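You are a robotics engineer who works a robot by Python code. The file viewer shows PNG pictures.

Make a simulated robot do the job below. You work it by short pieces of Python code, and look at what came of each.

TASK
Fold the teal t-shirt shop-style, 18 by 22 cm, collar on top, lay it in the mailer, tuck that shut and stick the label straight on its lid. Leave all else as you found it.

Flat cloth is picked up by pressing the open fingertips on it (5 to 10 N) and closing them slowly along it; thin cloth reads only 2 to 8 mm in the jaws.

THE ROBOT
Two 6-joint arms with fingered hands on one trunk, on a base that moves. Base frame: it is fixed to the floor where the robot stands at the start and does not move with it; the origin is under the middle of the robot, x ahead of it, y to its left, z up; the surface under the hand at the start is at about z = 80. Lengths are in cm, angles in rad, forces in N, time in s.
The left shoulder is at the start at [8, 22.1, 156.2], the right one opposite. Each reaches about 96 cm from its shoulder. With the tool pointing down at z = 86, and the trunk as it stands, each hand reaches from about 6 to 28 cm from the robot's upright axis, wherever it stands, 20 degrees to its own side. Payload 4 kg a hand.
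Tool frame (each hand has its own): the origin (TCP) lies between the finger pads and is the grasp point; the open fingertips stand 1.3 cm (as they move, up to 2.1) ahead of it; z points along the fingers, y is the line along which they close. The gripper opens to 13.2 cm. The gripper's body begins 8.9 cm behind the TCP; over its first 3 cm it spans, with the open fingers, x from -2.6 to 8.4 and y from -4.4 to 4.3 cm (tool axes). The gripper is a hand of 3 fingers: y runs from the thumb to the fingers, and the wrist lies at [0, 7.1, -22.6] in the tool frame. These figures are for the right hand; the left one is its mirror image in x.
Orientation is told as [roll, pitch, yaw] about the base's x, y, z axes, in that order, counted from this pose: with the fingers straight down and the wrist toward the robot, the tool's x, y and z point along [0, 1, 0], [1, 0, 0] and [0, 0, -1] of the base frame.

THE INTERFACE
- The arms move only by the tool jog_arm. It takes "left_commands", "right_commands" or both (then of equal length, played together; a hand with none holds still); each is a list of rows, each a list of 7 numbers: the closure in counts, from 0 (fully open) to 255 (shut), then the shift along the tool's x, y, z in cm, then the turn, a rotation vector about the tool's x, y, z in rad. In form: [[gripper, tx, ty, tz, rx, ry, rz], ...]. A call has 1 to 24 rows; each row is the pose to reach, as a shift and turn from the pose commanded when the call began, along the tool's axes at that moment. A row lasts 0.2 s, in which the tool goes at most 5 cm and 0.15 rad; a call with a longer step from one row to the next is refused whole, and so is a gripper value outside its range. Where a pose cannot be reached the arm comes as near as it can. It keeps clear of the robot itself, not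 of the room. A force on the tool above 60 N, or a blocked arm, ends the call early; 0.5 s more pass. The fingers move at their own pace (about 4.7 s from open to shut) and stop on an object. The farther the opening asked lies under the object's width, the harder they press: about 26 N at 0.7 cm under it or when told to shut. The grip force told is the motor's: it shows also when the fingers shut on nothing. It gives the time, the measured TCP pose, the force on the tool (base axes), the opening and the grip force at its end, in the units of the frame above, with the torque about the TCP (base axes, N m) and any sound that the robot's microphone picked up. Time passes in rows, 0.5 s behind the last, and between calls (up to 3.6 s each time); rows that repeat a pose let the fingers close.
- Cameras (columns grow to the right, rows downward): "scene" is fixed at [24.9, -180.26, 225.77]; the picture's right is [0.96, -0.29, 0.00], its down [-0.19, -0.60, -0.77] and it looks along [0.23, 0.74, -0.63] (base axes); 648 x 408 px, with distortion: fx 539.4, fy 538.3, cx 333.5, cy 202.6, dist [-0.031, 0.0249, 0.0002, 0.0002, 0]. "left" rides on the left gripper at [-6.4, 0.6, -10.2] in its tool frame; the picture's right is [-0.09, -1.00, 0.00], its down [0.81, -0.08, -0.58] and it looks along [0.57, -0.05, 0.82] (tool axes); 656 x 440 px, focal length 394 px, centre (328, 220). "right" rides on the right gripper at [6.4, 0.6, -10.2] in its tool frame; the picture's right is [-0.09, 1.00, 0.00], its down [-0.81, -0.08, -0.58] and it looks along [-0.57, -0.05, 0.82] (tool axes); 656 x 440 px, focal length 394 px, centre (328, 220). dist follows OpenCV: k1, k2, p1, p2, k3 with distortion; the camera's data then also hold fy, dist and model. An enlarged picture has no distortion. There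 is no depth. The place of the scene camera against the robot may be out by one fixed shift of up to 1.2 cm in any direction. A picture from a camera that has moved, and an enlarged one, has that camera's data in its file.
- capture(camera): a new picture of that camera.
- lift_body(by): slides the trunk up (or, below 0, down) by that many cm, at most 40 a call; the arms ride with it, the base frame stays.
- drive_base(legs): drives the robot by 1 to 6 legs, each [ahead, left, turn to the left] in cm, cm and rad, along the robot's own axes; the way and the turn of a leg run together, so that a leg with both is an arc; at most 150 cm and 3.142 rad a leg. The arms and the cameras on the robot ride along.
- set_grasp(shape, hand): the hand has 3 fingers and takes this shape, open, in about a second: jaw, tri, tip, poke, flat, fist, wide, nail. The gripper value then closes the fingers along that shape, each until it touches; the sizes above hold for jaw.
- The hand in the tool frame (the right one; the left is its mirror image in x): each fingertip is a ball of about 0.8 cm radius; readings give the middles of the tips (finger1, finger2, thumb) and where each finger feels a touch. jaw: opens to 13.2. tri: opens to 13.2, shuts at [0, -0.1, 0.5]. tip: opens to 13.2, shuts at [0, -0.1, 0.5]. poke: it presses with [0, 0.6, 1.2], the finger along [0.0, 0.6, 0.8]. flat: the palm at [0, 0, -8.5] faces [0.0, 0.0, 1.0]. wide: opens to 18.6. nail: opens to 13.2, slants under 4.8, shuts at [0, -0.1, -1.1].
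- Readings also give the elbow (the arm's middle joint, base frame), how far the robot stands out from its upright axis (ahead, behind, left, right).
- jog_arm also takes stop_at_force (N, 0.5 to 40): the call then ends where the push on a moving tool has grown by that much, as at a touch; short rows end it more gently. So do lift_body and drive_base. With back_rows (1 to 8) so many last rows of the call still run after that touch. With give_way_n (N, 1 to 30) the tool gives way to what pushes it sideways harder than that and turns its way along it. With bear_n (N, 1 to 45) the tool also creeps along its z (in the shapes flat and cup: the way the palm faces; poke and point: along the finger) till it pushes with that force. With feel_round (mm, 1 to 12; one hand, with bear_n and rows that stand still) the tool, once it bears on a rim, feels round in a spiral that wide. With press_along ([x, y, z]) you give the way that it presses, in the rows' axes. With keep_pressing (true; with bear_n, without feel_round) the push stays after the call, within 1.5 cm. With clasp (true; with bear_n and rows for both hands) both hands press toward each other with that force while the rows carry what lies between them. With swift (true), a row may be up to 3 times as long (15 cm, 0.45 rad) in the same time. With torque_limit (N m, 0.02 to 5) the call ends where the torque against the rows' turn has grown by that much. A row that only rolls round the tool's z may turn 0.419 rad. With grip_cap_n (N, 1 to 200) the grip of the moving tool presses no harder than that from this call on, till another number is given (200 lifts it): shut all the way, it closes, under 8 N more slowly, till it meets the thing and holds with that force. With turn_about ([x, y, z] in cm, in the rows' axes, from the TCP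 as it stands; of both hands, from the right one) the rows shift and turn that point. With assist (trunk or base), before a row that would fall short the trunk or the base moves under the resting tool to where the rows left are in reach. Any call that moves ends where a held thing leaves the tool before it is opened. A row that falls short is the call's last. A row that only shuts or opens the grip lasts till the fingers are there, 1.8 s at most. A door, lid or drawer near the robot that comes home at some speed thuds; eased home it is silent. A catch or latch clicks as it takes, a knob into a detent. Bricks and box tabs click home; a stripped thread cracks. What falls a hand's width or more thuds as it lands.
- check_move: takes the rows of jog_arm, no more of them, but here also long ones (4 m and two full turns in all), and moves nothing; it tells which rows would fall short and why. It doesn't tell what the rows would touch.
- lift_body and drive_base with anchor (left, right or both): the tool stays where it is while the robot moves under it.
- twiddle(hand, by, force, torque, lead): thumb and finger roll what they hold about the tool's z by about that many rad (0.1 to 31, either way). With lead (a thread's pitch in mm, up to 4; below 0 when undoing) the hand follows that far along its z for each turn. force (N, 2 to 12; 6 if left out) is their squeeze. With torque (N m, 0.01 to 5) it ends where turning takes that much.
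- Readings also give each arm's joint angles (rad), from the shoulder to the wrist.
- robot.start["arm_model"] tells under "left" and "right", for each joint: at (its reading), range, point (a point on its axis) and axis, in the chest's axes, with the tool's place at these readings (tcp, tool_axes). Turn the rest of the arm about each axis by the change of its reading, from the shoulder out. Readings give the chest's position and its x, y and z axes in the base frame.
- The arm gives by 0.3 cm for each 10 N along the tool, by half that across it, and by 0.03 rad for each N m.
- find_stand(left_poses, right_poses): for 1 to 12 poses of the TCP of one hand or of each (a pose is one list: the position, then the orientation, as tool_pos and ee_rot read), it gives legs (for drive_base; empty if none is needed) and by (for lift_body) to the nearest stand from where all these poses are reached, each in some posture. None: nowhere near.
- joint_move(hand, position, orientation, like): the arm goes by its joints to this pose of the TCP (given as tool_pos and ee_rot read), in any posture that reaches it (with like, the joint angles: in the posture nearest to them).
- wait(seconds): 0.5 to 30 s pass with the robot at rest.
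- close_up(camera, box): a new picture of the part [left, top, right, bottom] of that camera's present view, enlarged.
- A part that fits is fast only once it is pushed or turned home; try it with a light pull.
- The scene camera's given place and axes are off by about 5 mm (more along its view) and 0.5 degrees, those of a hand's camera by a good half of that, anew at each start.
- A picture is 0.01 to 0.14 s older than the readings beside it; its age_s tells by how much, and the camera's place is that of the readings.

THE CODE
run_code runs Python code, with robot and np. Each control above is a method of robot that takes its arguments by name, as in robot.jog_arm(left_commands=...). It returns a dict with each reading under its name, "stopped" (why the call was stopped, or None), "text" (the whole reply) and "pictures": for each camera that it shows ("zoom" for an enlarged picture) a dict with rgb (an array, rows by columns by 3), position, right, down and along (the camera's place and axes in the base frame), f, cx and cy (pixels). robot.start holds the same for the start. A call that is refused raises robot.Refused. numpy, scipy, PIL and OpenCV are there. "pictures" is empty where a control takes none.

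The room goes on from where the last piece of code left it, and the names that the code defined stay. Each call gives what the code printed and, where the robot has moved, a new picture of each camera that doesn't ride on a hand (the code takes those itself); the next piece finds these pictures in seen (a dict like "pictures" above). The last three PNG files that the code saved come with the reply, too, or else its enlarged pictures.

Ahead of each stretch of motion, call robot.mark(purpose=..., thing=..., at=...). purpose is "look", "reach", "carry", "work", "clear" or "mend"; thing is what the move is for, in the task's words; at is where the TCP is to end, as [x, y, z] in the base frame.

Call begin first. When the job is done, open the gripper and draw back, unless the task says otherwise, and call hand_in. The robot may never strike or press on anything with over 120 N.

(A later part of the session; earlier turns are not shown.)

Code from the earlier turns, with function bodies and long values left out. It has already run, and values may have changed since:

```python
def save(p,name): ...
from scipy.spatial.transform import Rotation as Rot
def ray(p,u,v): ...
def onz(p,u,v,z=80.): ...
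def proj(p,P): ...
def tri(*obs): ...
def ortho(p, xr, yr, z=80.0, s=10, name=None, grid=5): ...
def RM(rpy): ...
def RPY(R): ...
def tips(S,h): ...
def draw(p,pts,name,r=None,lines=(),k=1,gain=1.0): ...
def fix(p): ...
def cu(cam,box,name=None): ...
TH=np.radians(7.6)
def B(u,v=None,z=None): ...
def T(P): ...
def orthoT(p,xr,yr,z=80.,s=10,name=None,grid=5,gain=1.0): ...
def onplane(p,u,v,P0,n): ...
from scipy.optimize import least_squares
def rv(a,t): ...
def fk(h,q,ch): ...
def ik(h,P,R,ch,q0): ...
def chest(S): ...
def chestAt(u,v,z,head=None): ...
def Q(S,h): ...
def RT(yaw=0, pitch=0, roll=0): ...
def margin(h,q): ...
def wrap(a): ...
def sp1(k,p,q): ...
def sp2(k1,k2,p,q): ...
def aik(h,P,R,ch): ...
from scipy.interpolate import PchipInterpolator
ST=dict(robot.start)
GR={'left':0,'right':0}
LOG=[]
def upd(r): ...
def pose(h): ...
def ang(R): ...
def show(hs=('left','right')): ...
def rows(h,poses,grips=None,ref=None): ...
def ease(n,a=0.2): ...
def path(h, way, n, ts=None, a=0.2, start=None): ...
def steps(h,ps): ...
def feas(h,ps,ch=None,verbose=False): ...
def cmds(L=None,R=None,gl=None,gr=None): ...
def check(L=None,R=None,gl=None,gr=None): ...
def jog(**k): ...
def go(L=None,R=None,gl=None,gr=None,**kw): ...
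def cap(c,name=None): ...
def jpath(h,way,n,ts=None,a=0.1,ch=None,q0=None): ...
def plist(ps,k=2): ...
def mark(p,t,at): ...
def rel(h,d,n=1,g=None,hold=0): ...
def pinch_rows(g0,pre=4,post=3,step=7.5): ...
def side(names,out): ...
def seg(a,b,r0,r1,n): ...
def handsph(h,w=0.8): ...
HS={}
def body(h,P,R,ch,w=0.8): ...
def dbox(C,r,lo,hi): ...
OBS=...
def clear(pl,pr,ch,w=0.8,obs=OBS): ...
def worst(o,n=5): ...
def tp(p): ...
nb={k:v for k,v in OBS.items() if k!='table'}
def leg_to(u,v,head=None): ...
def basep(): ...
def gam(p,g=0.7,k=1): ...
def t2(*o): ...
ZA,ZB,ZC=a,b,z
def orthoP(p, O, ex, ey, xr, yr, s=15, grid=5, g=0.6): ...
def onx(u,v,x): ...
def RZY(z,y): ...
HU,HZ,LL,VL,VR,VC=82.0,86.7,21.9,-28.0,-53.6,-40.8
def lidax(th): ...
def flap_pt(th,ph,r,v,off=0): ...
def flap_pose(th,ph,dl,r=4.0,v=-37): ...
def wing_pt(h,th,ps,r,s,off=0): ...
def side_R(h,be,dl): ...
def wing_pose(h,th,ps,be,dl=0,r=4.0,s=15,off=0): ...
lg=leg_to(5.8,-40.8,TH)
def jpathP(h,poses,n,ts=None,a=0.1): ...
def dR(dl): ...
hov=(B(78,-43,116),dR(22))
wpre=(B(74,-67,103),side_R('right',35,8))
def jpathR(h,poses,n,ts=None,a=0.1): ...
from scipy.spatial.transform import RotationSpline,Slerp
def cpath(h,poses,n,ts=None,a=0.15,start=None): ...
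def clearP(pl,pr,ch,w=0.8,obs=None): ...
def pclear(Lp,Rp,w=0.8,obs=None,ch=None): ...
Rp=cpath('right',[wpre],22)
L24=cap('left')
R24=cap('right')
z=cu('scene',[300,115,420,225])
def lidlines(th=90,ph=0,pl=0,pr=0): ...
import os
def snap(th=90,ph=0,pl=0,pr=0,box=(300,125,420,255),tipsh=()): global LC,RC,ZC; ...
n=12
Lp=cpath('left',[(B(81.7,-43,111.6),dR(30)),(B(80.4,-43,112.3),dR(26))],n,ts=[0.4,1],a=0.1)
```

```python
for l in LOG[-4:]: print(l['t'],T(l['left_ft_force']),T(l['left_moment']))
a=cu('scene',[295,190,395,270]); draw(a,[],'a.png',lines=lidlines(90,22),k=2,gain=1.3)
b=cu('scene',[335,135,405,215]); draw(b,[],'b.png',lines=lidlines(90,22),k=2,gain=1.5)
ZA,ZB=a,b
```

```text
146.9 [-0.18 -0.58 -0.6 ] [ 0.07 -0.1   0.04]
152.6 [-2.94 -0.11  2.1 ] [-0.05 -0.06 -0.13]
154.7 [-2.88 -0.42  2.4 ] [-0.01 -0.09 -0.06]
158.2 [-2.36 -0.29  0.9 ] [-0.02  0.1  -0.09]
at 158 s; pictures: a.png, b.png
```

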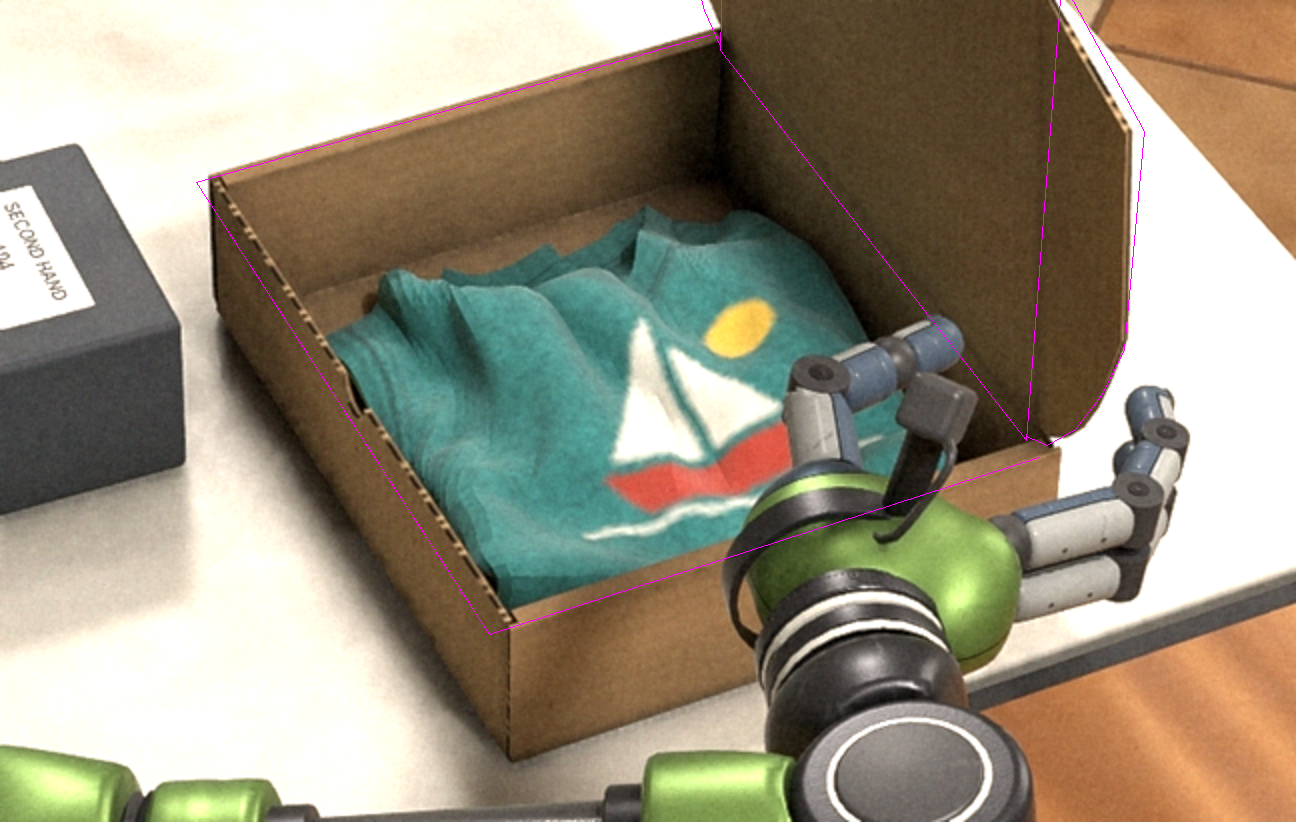

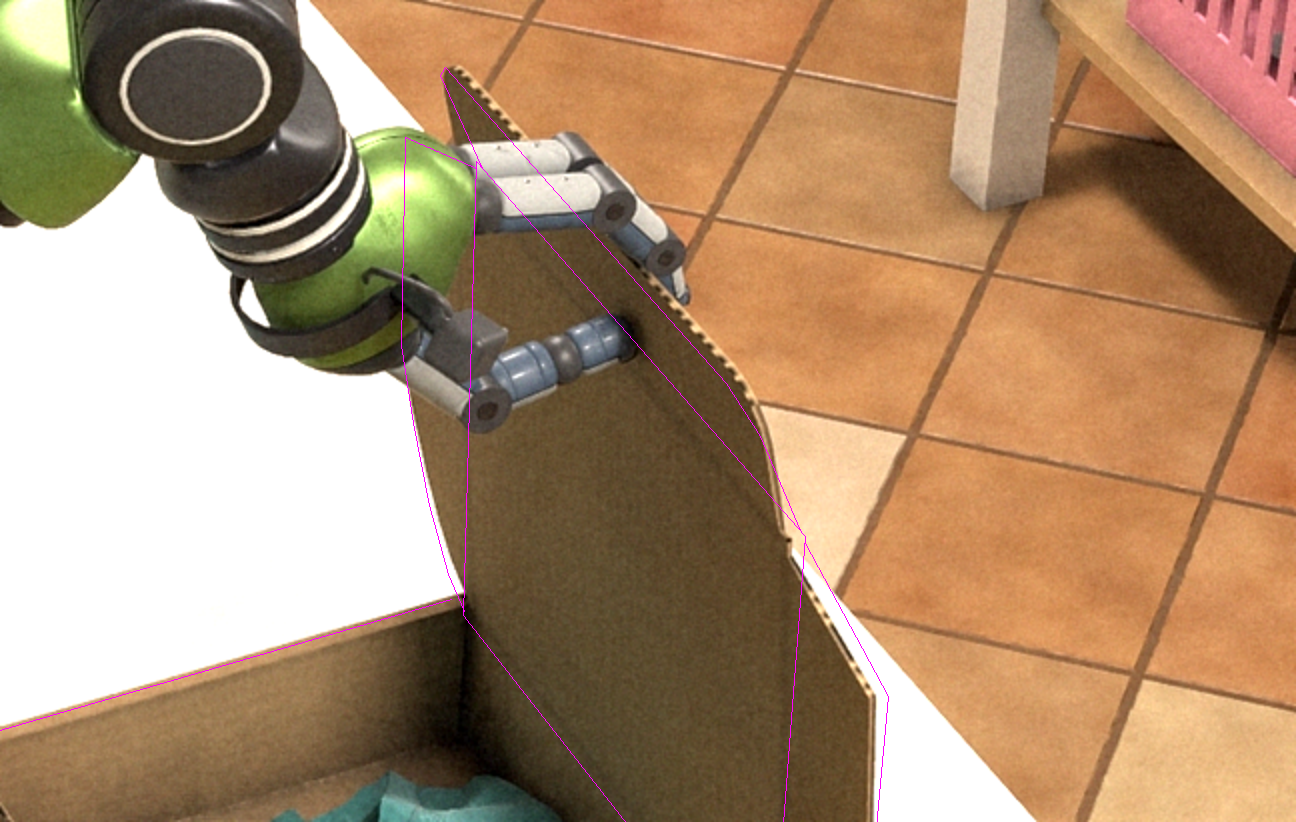

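```python
HU=82.4; FU=60.2
def lidlines(th=90,ph=0,pl=0,pr=0):
    d,n=lidax(th); H=lambda v:np.array([HU,v,HZ])
    ln=[[H(VL),H(VR),H(VR)+LL*d,H(VL)+LL*d,H(VL)]]
    ln.append([flap_pt(th,ph,r_,v) for r_,v in ((0,VL-.45),(5,VL-.45),(6.5,VL-2),(6.5,VR+2),(5,VR+.45),(0,VR+.45))])
    for h,ps in (('left',pl),('right',pr)): ln.append([wing_pt(h,th,ps,r_,s_) for r_,s_ in ((0,0.2),(1.5,1),(3.3,3.3),(4.9,6.3),(6.1,9.4),(6.1,19.3),(0,21.6))])
    ln.append([np.array(p) for p in ((HU,VL+1.1,HZ),(HU-22.3,VL+1.1,HZ),(HU-22.3,VR-1,HZ),(HU,VR-1,HZ))])
    return [[B(p) for p in l] for l in ln]
def snap(th=90,ph=0,pl=0,pr=0,box=(300,125,420,255),tipsh=()):
    global LC,RC,ZC
    LC=cap('left'); RC=cap('right'); ZC=cu('scene',list(box)); ln=lidlines(th,ph,pl,pr)
    draw(LC,[],'/tmp/a1.bmp',lines=ln,gain=1.3); draw(RC,[],'/tmp/a2.bmp',lines=ln,gain=1.3); side(['/tmp/a1.bmp','/tmp/a2.bmp'],'b.png')
    draw(ZC,[p for h in tipsh for p in tips(ST,h)],'c.png',r=0.8,lines=ln,k=2,gain=1.3)
SCH=np.array([(12.5,87.8,26.7),(35,86,11),(60,83,1),(90,80,-5),(120,78,-14),(140,77,-22)])
def fpose(ph): return flap_pose(np.interp(ph,SCH[:,0],SCH[:,1]),ph,np.interp(ph,SCH[:,0],SCH[:,2]),3.35,-43)
print(T(fpose(12.5)[0]),T(pose('left')[0]))
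Lp=[fpose(12.5+(65-12.5)*e) for e in ease(11)]
print(feas('left',Lp).min(),steps('left',Lp))
r=go(Lp); show(['left']); print(ST['left_fingertips'],T(ST['left_moment']))
snap(82.5,65)
```

```text
[ 80.4  -43.   111.98] [ 80.4  -42.96 112.25]
0.18508713072328287 (np.float64(0.5952665521426154), 0.06794278674075963)
t 160.7 stopped None chest [  6.06 -40.76 138.23]
left [ 75.92 -43.04 109.94] [175.2  89.8 175.1] w 1.41 g 10.3 F [-4.35 -0.13 12.1 ] q [-0.56  0.3   1.78 -0.43 -1.31  0.5 ]
[[-1.21, 1.27, 0.27], [1.24, 1.33, 0.36], [0.03, -0.94, 0.18]] [-0.06  0.47 -0.1 ]
at 161 s; pictures: scene, b.png, c.png
```

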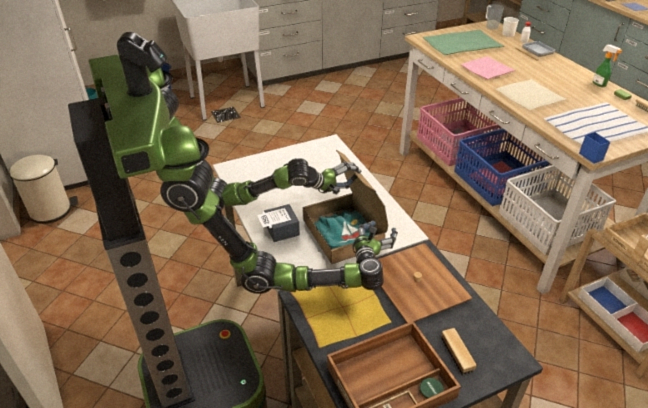

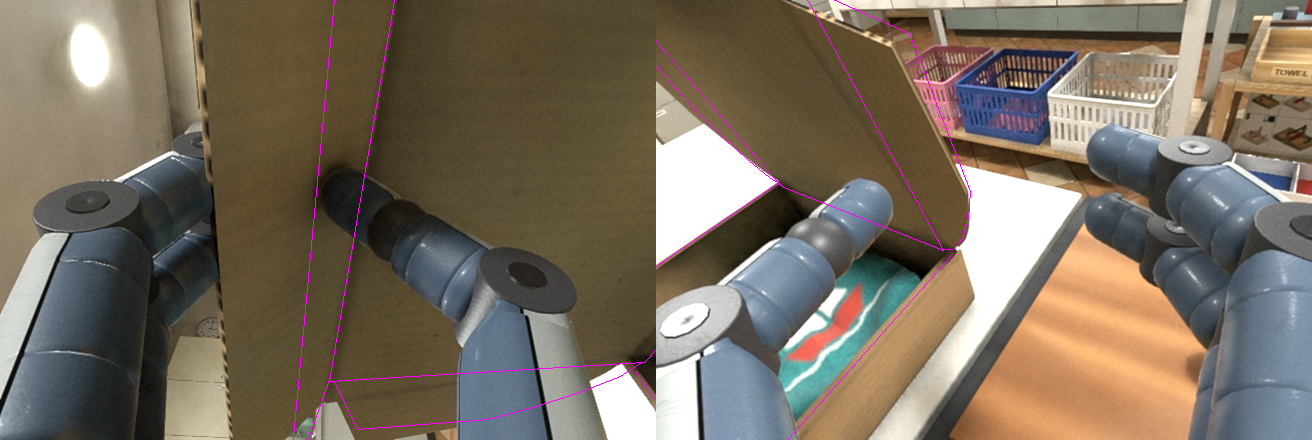

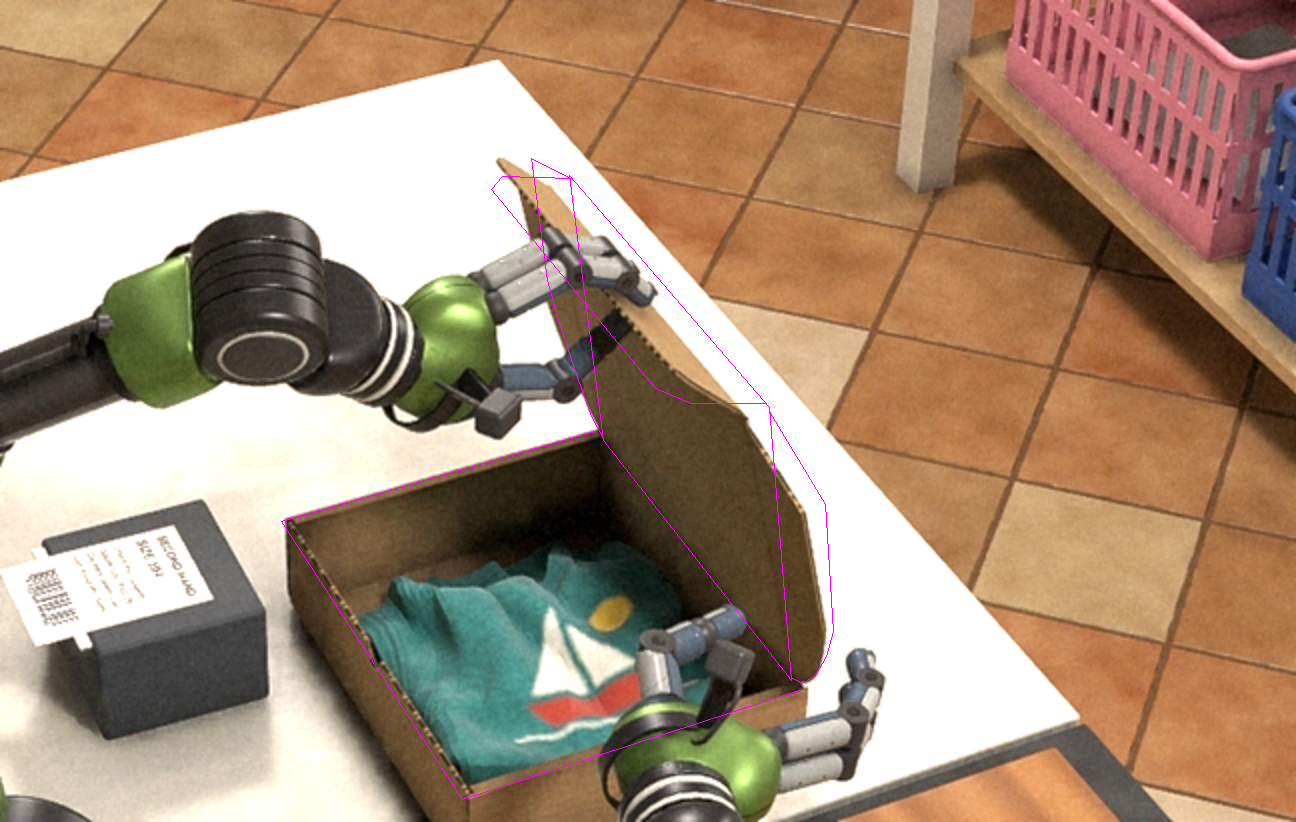

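```python
def fitlid(obs,x0,keys):
    global HU
    def f(x):
        global HU
        d=dict(zip(keys,x)); HU=d.get('HU',HU); e=[]
        for p,k,fn,u,v in obs: e+=list((proj(p,B(fn(d)))+0.5)*k-0.5-np.array([u,v]))
        return np.array(e)
    s=least_squares(f,x0); f(s.x); print(dict(zip(keys,s.x.round(2))),s.fun.round(1)); return s.x
obs=[(ZC,2,lambda d:flap_pt(d['th'],d['ph'],0,VR),746,416),(ZC,2,lambda d:flap_pt(d['th'],d['ph'],6.5,VL-2),499,160),(ZC,2,lambda d:flap_pt(d['th'],d['ph'],6.5,VR+2),678,372),
 (RC,1,lambda d:wing_pt('right',d['th'],0,6.1,19.3),237,44),(ZC,2,lambda d:np.array([HU-22.3,VR-1,HZ]),468,795)]
x=fitlid(obs,[79,35,82.5],['th','ph','HU'])
K=flap_pt(x[0],x[1],0,-43); P,R=pose('left'); tp_=T(tips(ST,'left')); f,nf=lidax(x[0]-x[1])
print('K',K,'tips r',(tp_-K)@f,'off',(tp_-K)@nf)
snap(x[0],x[1],box=(325,140,405,220))
```

```text
{'th': np.float64(78.68), 'ph': np.float64(38.11), 'HU': np.float64(82.89)} [  8.2  -0.5  -2.6  -0.5 -16.2 -14.2   6.4   1.5   1.8   2. ]
K [ 78.59 -43.   108.17] tips r [3.8  3.77 2.42] off [ 0.75  0.85 -0.99]
at 161 s; pictures: b.png, c.png
```

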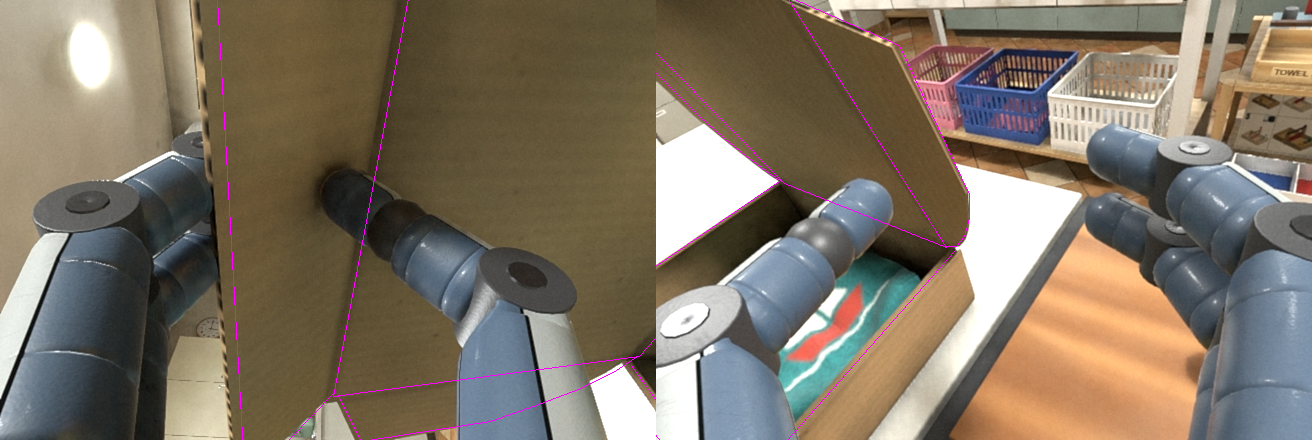

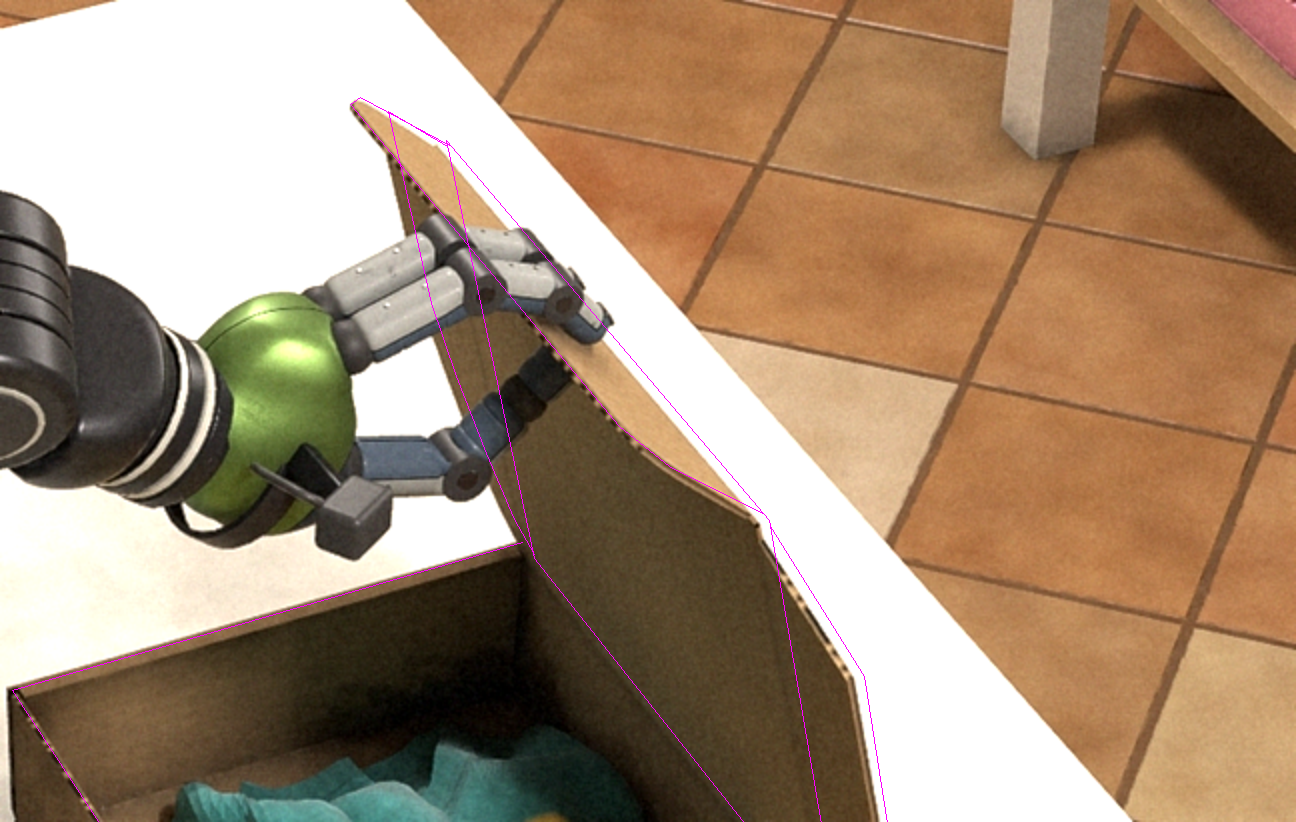

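```python
HU=82.7
SCH=np.array([(38,78.6,0),(70,79,-18),(100,79,-28),(125,79,-34)])
def fpose(ph): return flap_pose(np.interp(ph,SCH[:,0],SCH[:,1]),ph,np.interp(ph,SCH[:,0],SCH[:,2]),3.1,-43)
print(T(fpose(38)[0]),T(pose('left')[0]))
def flapstate(th,ph):
    K=flap_pt(th,ph,0,-43); P,R=pose('left'); F=T(ST['left_ft_force']); M=T(ST['left_moment'])+np.cross((T(P)-K)/100,F)
    f,nf=lidax(th-ph); t=T(tips(ST,'left')); print('F',F,'M about crease',M,'r',(t-K)@f,'off',(t-K)@nf)
Lp=[fpose(38+(78-38)*e) for e in ease(9)]
print(feas('left',Lp).min(),steps('left',Lp))
r=go(Lp,grip_cap_n=18); show(['left']); flapstate(79,78)
snap(79,78,box=(315,140,415,240))
```

```text
[ 75.67 -43.   110.19] [ 75.92 -43.04 109.94]
0.7191052242200713 (np.float64(0.3568186740787107), 0.05100345683451023)
t 163.0 stopped None chest [  6.02 -40.72 138.23]
left [ 75.13 -43.05 108.32] [-179.4   68.7 -179.5] w 1.07 g 17.8 F [-5.12  0.18 14.2 ] q [-0.58  0.19  1.63 -0.79 -0.8   0.82]
F [-5.12  0.18 14.2 ] M about crease [-0.12  0.98 -0.03] r [3.55 3.4  3.22] off [ 1.05  1.16 -0.6 ]
at 163 s; pictures: scene, b.png, c.png
```

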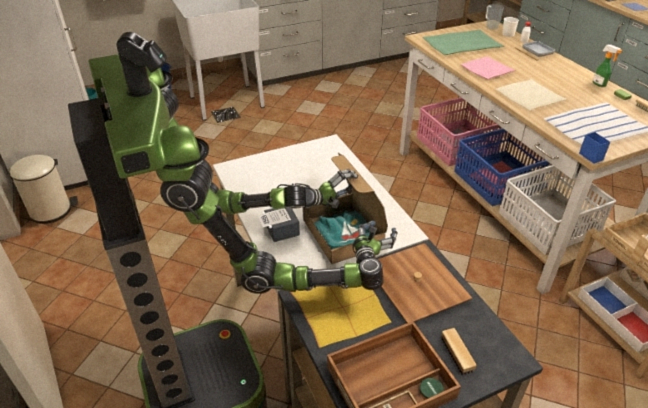

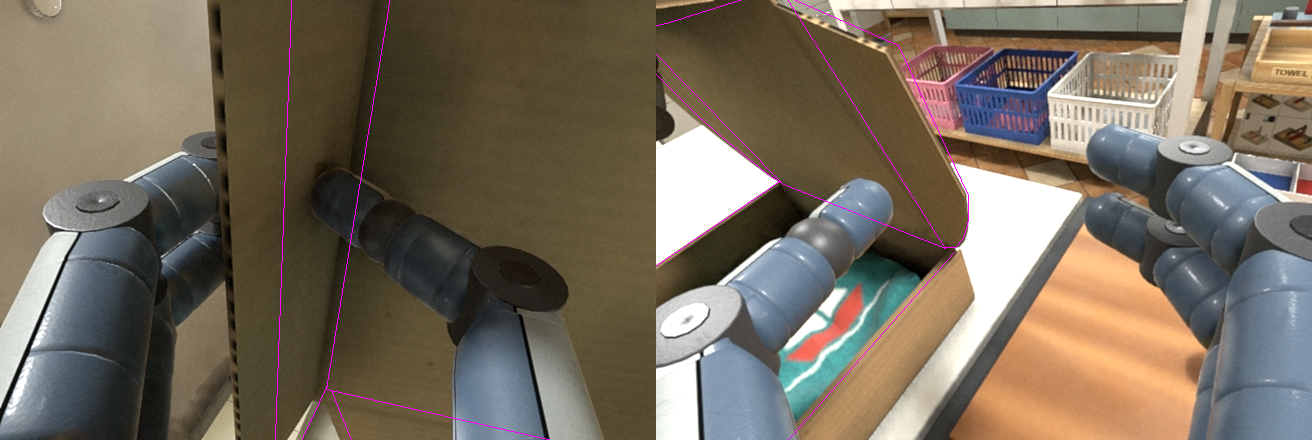

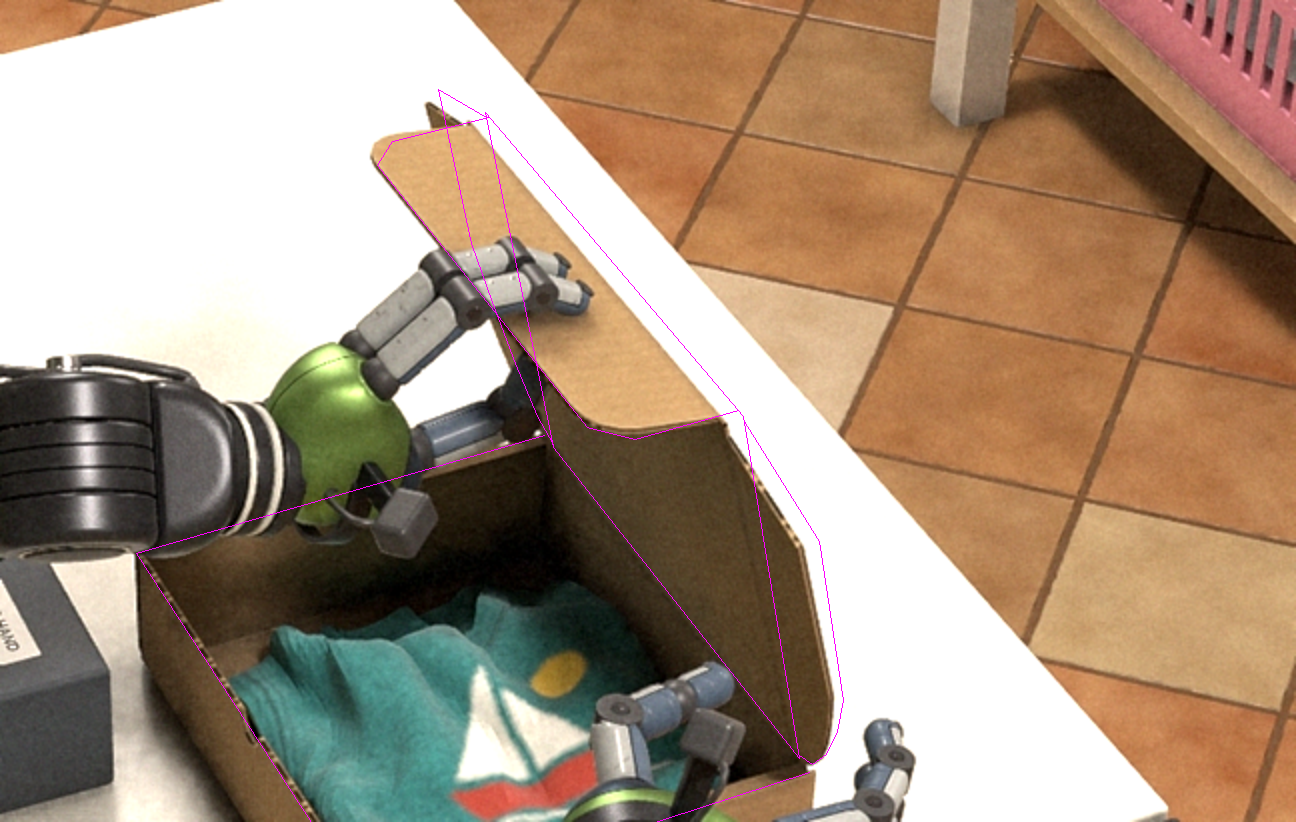

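```python
HU=82.6
SCH=np.array([(70,77.5,-21),(90,78,-30),(115,78.5,-36),(140,79,-42)])
def fpose(ph,r=3.1): return flap_pose(np.interp(ph,SCH[:,0],SCH[:,1]),ph,np.interp(ph,SCH[:,0],SCH[:,2]),r,-43)
print(T(fpose(70)[0]),T(pose('left')[0]))
Lp=[fpose(72+(116-72)*e) for e in ease(9)]
print(feas('left',Lp).min(),steps('left',Lp)); pclear(Lp,None,1,{k:v for k,v in OBS.items() if k!='lid'})
r=go(Lp); show(['left']); flapstate(78.5,110)
snap(78.5,110,box=(315,140,415,240))
```

```text
[ 74.46 -43.   108.36] [ 75.13 -43.05 108.32]
0.9645537869721941 (np.float64(0.673050522796827), 0.044883042014368935)
{'qR': 2.3, 'Lfront': 7.3, 'Lblock': 7.5, 'qL': 9.6, 'Lrw': 11.1, 'Ltable': 12.4, 'hh': 13.3} [0.67 0.04] [0. 0.]
t 165.7 stopped None chest [  6.01 -40.75 138.23]
left [ 75.44 -43.05 105.99] [179.5  53.7 179.5] w 0.85 g 17.7 F [-5.13 -0.63 15.2 ] q [-0.57  0.23  1.33 -1.47 -0.57  1.49]
F [-5.13 -0.63 15.2 ] M about crease [-0.16  1.09 -0.  ] r [3.24 3.38 3.28] off [ 0.53  0.54 -1.07]
at 166 s; pictures: scene, b.png, c.png
```

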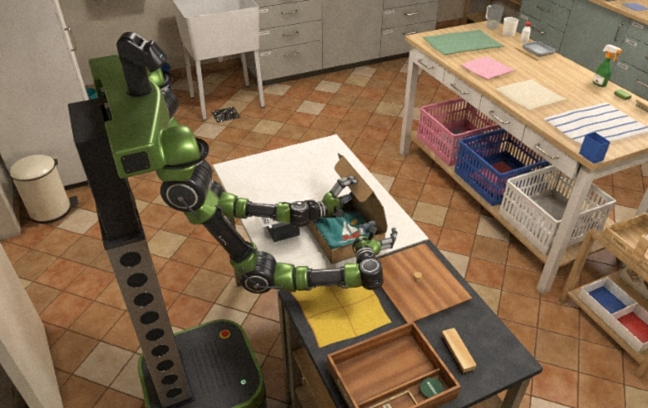

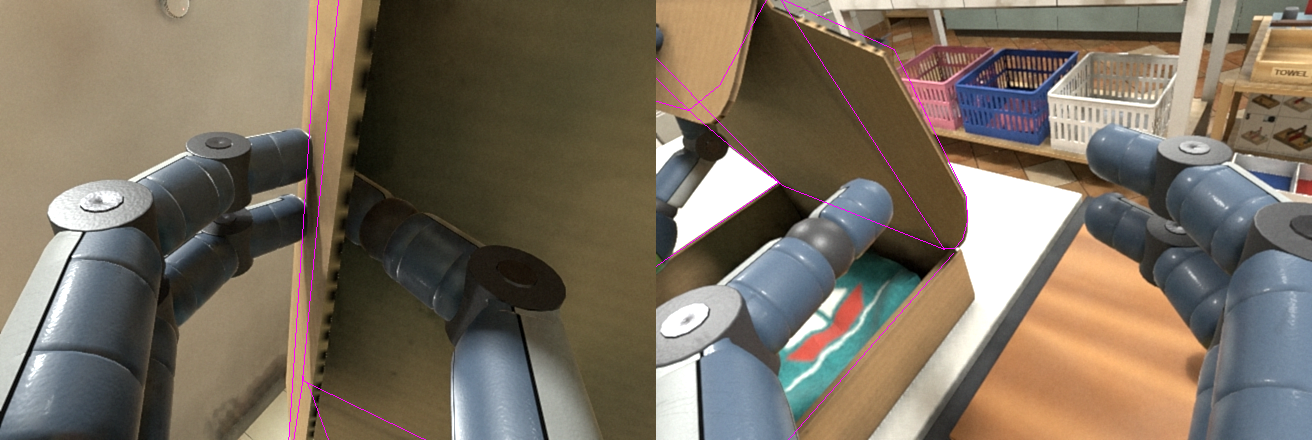

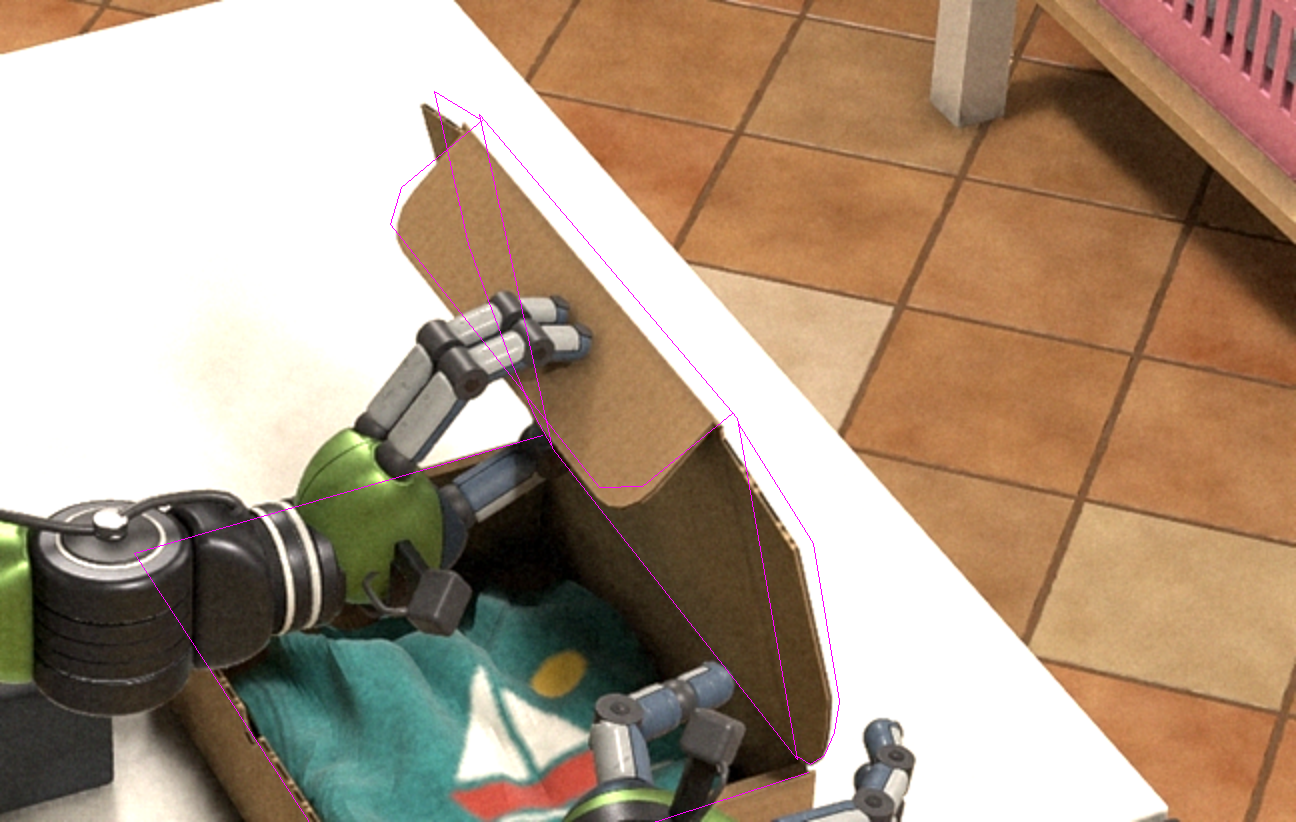

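```python
mark('clear','mailer front flap',(68,-40,106))
Lp=[flap_pose(77.5,ph,dl,3.1,-43) for ph,dl in zip(np.linspace(113,92,5),np.linspace(-34,-24,5))]
r=go(Lp); show(['left']); flapstate(77.5,92)
P0=T(pose('left')[0])
Lp=cpath('left',[(B(P0+[-0.3,0,0.3]),dR(-21)),(B(P0+[-1.5,0,0.6]),dR(-16)),(B(P0+[-7.5,1,0.3]),dR(-6))],13,ts=[0.3,0.55,1],a=0.1)
r=go(Lp,None,list(np.linspace(235,139,9))+[139]*4); show(['left']); print(T(ST['left_moment']))
snap(86,80,box=(315,140,415,240))
```

```text
t 167.4 stopped None chest [  6.16 -40.78 138.22]
left [ 74.63 -43.   106.79] [-179.3   66.3 -179.2] w 0.58 g 18.5 F [-2.44 -2.4   8.2 ] q [-0.58  0.17  1.58 -0.9  -0.73  0.93]
F [-2.44 -2.4   8.2 ] M about crease [-0.13  0.78  0.09] r [3.26 3.16 3.19] off [ 0.41  0.39 -1.2 ]
t 170.9 stopped None chest [  6.19 -40.74 138.22]
left [ 67.15 -41.92 106.89] [179.8  84.4 179.8] w 5.95 g 0.0 F [-1.84 -0.16  2.4 ] q [-0.67  0.04  1.96 -0.57 -1.21  0.64]
[-0.07  0.25 -0.1 ]
at 171 s; pictures: scene, b.png, c.png
```

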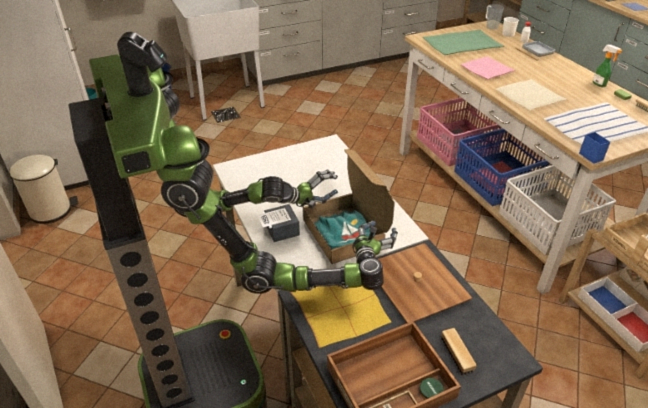

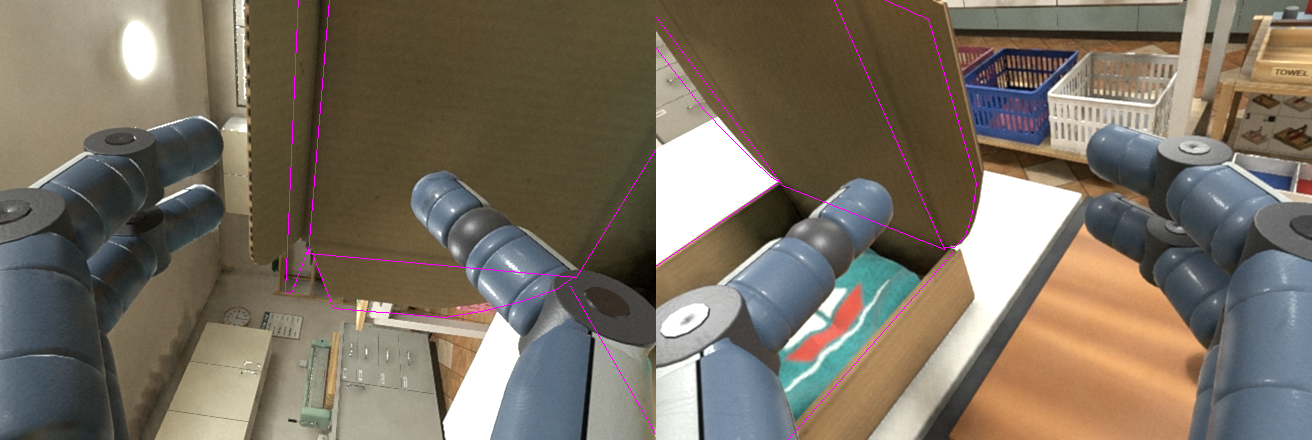

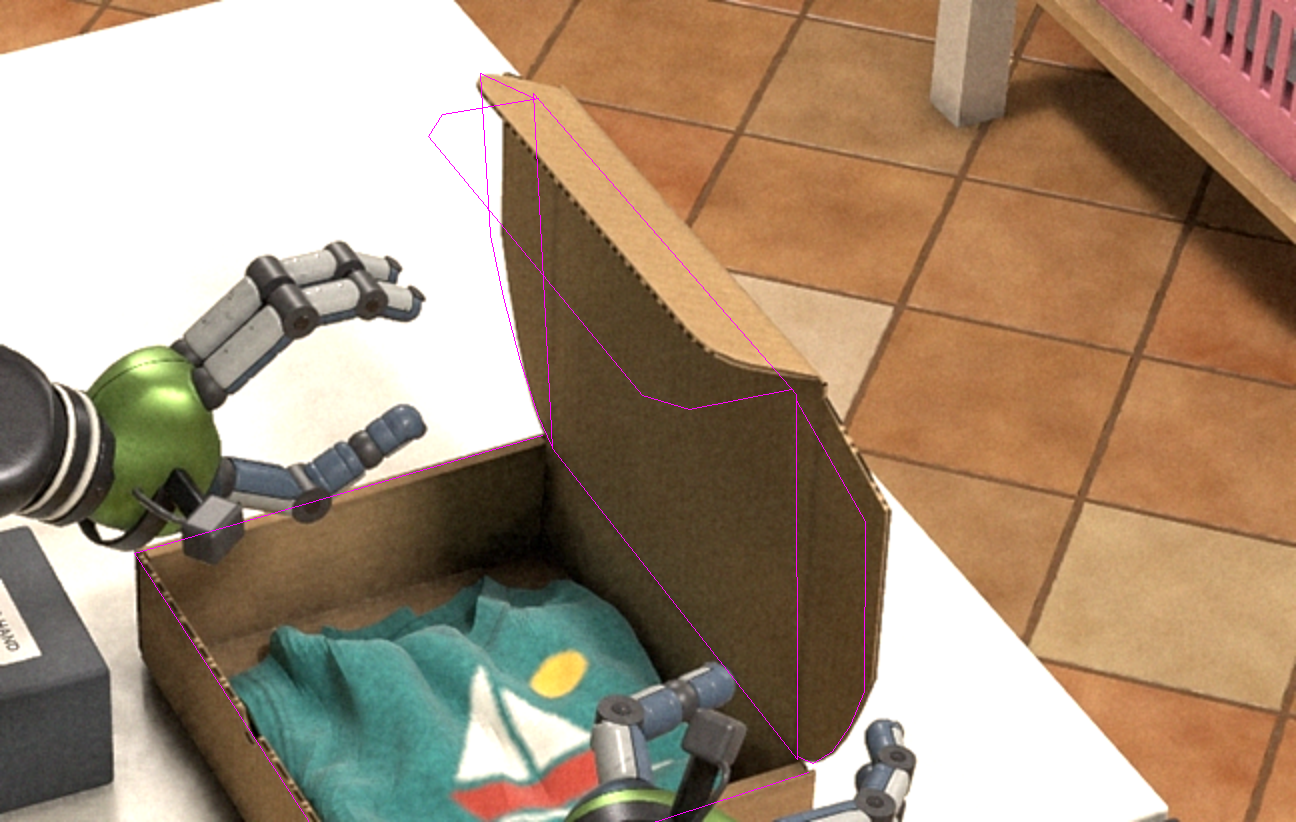

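```python
HU=82.6
snap(89.5,58,box=(295,140,415,270))
a=cu('left',[220,180,656,440]); draw(a,[],'/tmp/a1.bmp',lines=lidlines(89.5,58),gain=1.6)
b=cu('right',[60,0,420,280]); draw(b,[],'/tmp/a2.bmp',lines=lidlines(89.5,58),gain=1.6); side(['/tmp/a1.bmp','/tmp/a2.bmp'],'b.png')
```

```text
at 171 s; pictures: c.png, b.png
```

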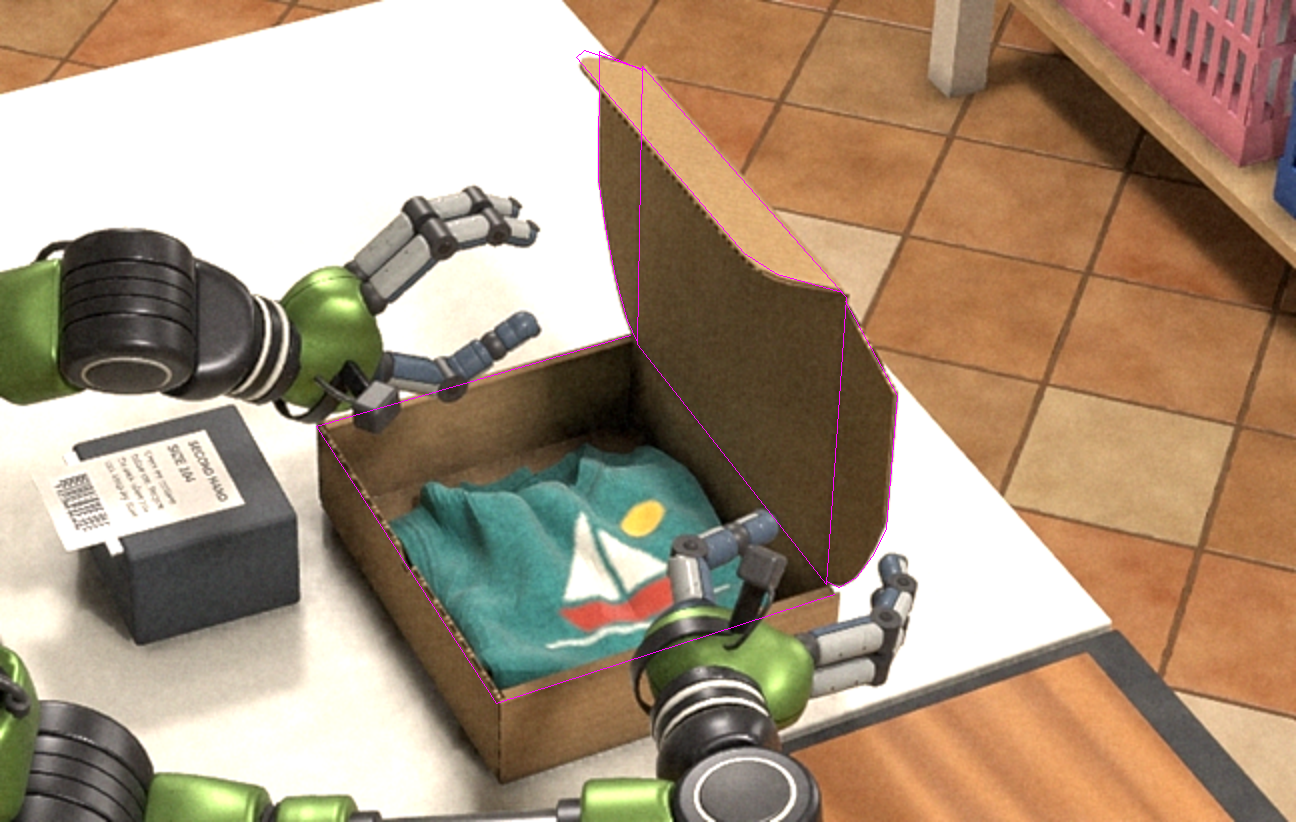

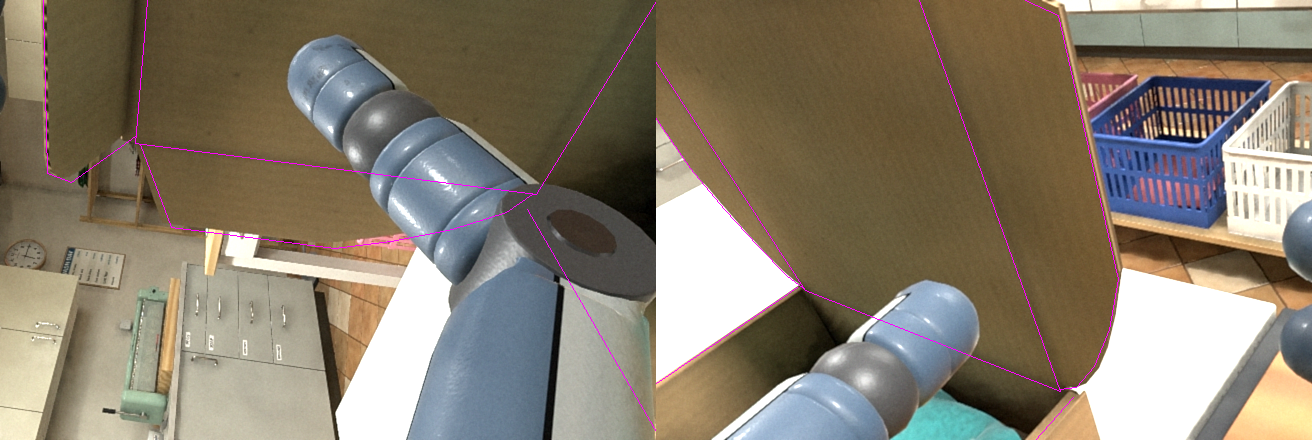

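```python
ch=chest(ST)
def Wp(h,th,ps,be,dl,r,s,off=0,du=0): 
    P,R=wing_pose(h,th,ps,be,dl,r,s,off); return P+B(du,0,0),R
seq=[(89.5,0,40,4,4.2,16.6),(89.5,10,39,4,4.1,16.6),(89,45,3,4,4.0,16.6),(89,72,-4,4,4.0,16.6),(88,102,5,5,4.0,16.5),(70,102,14,5,4,16.2),(45,102,22,9,4,16.2),(25,102,30,12,4,16.2)]
ob={k:OBS[k] for k in ('block','table','front','lw','rw')}
def flapdist(h,pz,th,ph,w=1):
    C,r,_=body(h,*pz,ch,w); pts=np.array([flap_pt(th,ph,rr,v) for rr in np.linspace(0,6.5,8) for v in np.linspace(VR+.45+(1.5 if rr>6 else 0),VL-.45-(1.5 if rr>6 else 0),40)])
    return round(float((np.linalg.norm(C[:,None]-pts[None],axis=2)-r[:,None]).min()),1)
def handsph(h,w=0.8):
    s=[]; ws=[0,2.6,4.5,5.5,13.2]
    dy=np.interp(w,ws,[2.4,3.5,4.35,4.7,6.8]); py=np.interp(w,ws,[4.0,4.65,5.1,5.3,5.6])
    for x,sg in ((1.2,1),(-1.2,1),(0,-1)):
        tp_=(x,sg*(0.8+w/2),0.45); dp=(x,sg*dy,-1.6); pp=(x,sg*py,-4.6); bs=(x,sg*2.4,-9)
        s+=seg(tp_,dp,0.8,0.95,3)+seg(dp,pp,0.95,1.15,4)[1:]+seg(pp,bs,1.15,1.15,5)[1:]
    for y in (-2.2,0,2.2): s+=[(np.array([0,y,-11.2]),2.8)]
    s+=[(np.array([0,0.3,-13.3]),3.4)]+seg((0,2,-16.4),(0,5.5,-20.7),3.5,3.6,3)
    s+=[(np.array([7.0,0.6,-10.8]),1.6),(np.array([5,0.6,-12.3]),1.0),(np.array([3.4,0.6,-13]),1.0)]
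    C=np.array([c for c,r in s],float); r=np.array([r for c,r in s])
    if h=='left': C[:,0]*=-1
    return C,r
HS.clear()
for s_ in seq:
    a,b=Wp('left',*s_),Wp('right',*s_); print(s_,T(a[0]),worst(clearP(a,b,ch,1,ob),4),'flap',flapdist('left',a,s_[0],58))
Lp=cpath('left',[(B(69,-26,105.5),RZY((1,-0.25,0),(0.2,0.75,0.65))),Wp('left',89.5,0,38,4,9.5,16.8,du=-3.5),Wp('left',89.5,0,40,4,4.3,16.6)],22,ts=[0.38,0.75,1])
Rp=cpath('right',[Wp('right',89.5,0,38,4,9.5,16.6,du=-3.5),Wp('right',89.5,0,40,4,4.3,16.6)],22,ts=[0.7,1])
pclear(Lp,Rp,6,ob); print([flapdist('left',p,89.5,58,6) for p in Lp])
def liddist(h,pz,th,ps,w=6):
    C,r,_=body(h,*pz,ch,w); pts=np.array([wing_pt(h,th,ps,rr,s_) for rr in np.linspace(0,6.1,13) for s_ in np.linspace(9,19.5,15)]+[np.array([HU,v,HZ])+s_*lidax(th)[0] for v in np.linspace(VR,VL,40) for s_ in np.linspace(5,21.9,25)])
    return round(float((np.linalg.norm(C[:,None]-pts[None],axis=2)-r[:,None]).min()),1)
print([liddist('left',p,89.5,0) for p in Lp]); print([liddist('right',p,89.5,0) for p in Rp])
c=check(Lp,Rp)
```

```text
(89.5, 0, 40, 4, 4.2, 16.6) [ 82.19 -23.58 103.32] {'qR': 3.4, 'qL': 3.5, 'Llw': 14.8, 'Rrw': 14.9} flap 5.6
(89.5, 10, 39, 4, 4.1, 16.6) [ 81.47 -23.74 103.31] {'qR': 3.6, 'qL': 3.7, 'Llw': 14.7, 'Rrw': 14.9} flap 5.6
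(89, 45, 3, 4, 4.0, 16.6) [ 79.13 -25.15 103.27] {'qR': 9.3, 'qL': 9.4, 'Lblock': 11.2, 'Llw': 14.0} flap 5.5
(89, 72, -4, 4, 4.0, 16.6) [ 78.16 -26.79 103.26] {'qR': 8.7, 'qL': 8.8, 'Lblock': 10.8, 'Lfront': 13.5} flap 5.4
(88, 102, 5, 5, 4.0, 16.5) [ 77.77 -28.8  103.08] {'qR': 8.9, 'qL': 9.0, 'Lblock': 10.9, 'Llw': 13.8} flap 4.8
(70, 102, 14, 5, 4, 16.2) [ 73.04 -28.75 100.61] {'qR': 8.7, 'qL': 8.7, 'Lblock': 10.4, 'Llw': 11.4} flap 4.9
(45, 102, 22, 9, 4, 16.2) [ 68.06 -28.7   95.44] {'Llw': 6.3, 'Rrw': 6.3, 'Lblock': 6.4, 'qR': 7.7} flap 3.0
(25, 102, 30, 12, 4, 16.2) [ 65.97 -28.66  90.06] {'Llw': 0.9, 'Rrw': 0.9, 'Lblock': 1.6, 'Lfront': 3.2} flap 0.3
{'qR': 2.2, 'qL': 2.8, 'Lfront': 13.3, 'Lblock': 13.6, 'Llw': 13.9, 'Rrw': 15.7, 'Lrw': 17.5} [2.37 0.12] [1.19 0.01]
[8.8, 8.6, 8.3, 8.0, 7.7, 7.4, 7.5, 8.1, 8.7, 9.2, 9.8, 10.4, 10.1, 9.9, 9.6, 9.1, 8.6, 7.8, 6.9, 5.9, 5.3, 5.1]
[13.7, 13.6, 13.4, 13.3, 12.8, 12.4, 12.1, 11.6, 11.1, 10.2, 9.1, 7.9, 6.8, 6.2, 5.9, 4.9, 4.0, 3.2, 2.5, 2.0, 1.7, 1.6]
[10.1, 10.0, 9.8, 9.6, 9.3, 8.9, 8.6, 8.2, 7.7, 7.3, 6.8, 6.4, 5.9, 5.4, 4.9, 4.5, 3.9, 3.3, 2.4, 1.9, 1.8, 1.6]
every row is in reach
left fingertips at the last pose, as now bent (base frame): [[87.1, -9.4, 104.3], [86.8, -9.4, 101.9], [82.7, -15.8, 103.5]]
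right fingertips at the last pose, as now bent (base frame): [[92.3, -48.9, 104.3], [92.2, -48.9, 101.9], [86.5, -43.8, 103.4]]
at 171 s; pictures: scene
```

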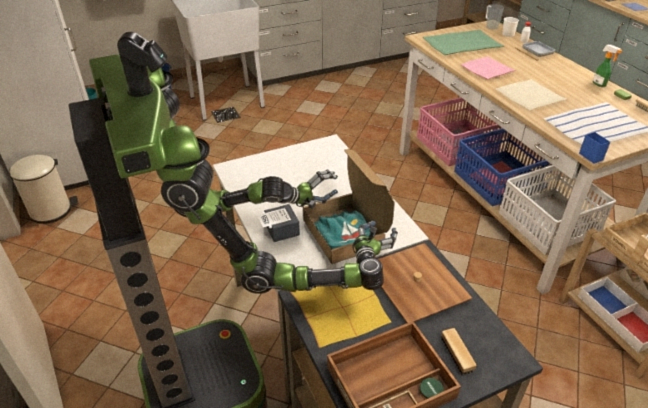

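```python
mark('reach','mailer side wings',(82.2,-23.5,103.3))
g=[139]*17+[146,153,160,167,170]
r=go(Lp,Rp,g,g); show()
snap(89.5,58,box=(295,125,425,265),tipsh=('left','right'))
for h in GR: print(h,T(tips(ST,h)),T(ST[h+'_moment']))
```

```text
t 176.4 stopped None chest [  6.37 -40.61 138.22]
left [ 82.07 -23.36 103.31] [  6.2  50.4 -85.3] w 4.49 g 0.0 F [-1.97 -1.15  1.3 ] q [ 0.26  0.55  1.02  1.56 -1.65  0.06]
right [ 82.17 -58.09 103.22] [-6.2 49.7 85.2] w 4.44 g 0.0 F [0.57 0.53 1.5 ] q [ 0.28  0.56  1.    1.56 -1.67  0.06]
left [[ 84.4  -21.36 104.36]
 [ 84.2  -21.39 101.95]
 [ 80.32 -25.97 103.32]] [ 0.22 -0.01  0.18]
right [[ 84.66 -60.06 104.26]
 [ 84.36 -60.1  101.85]
 [ 80.48 -55.45 103.27]] [-0.22  0.03 -0.06]
at 176 s; pictures: scene, b.png, c.png
```

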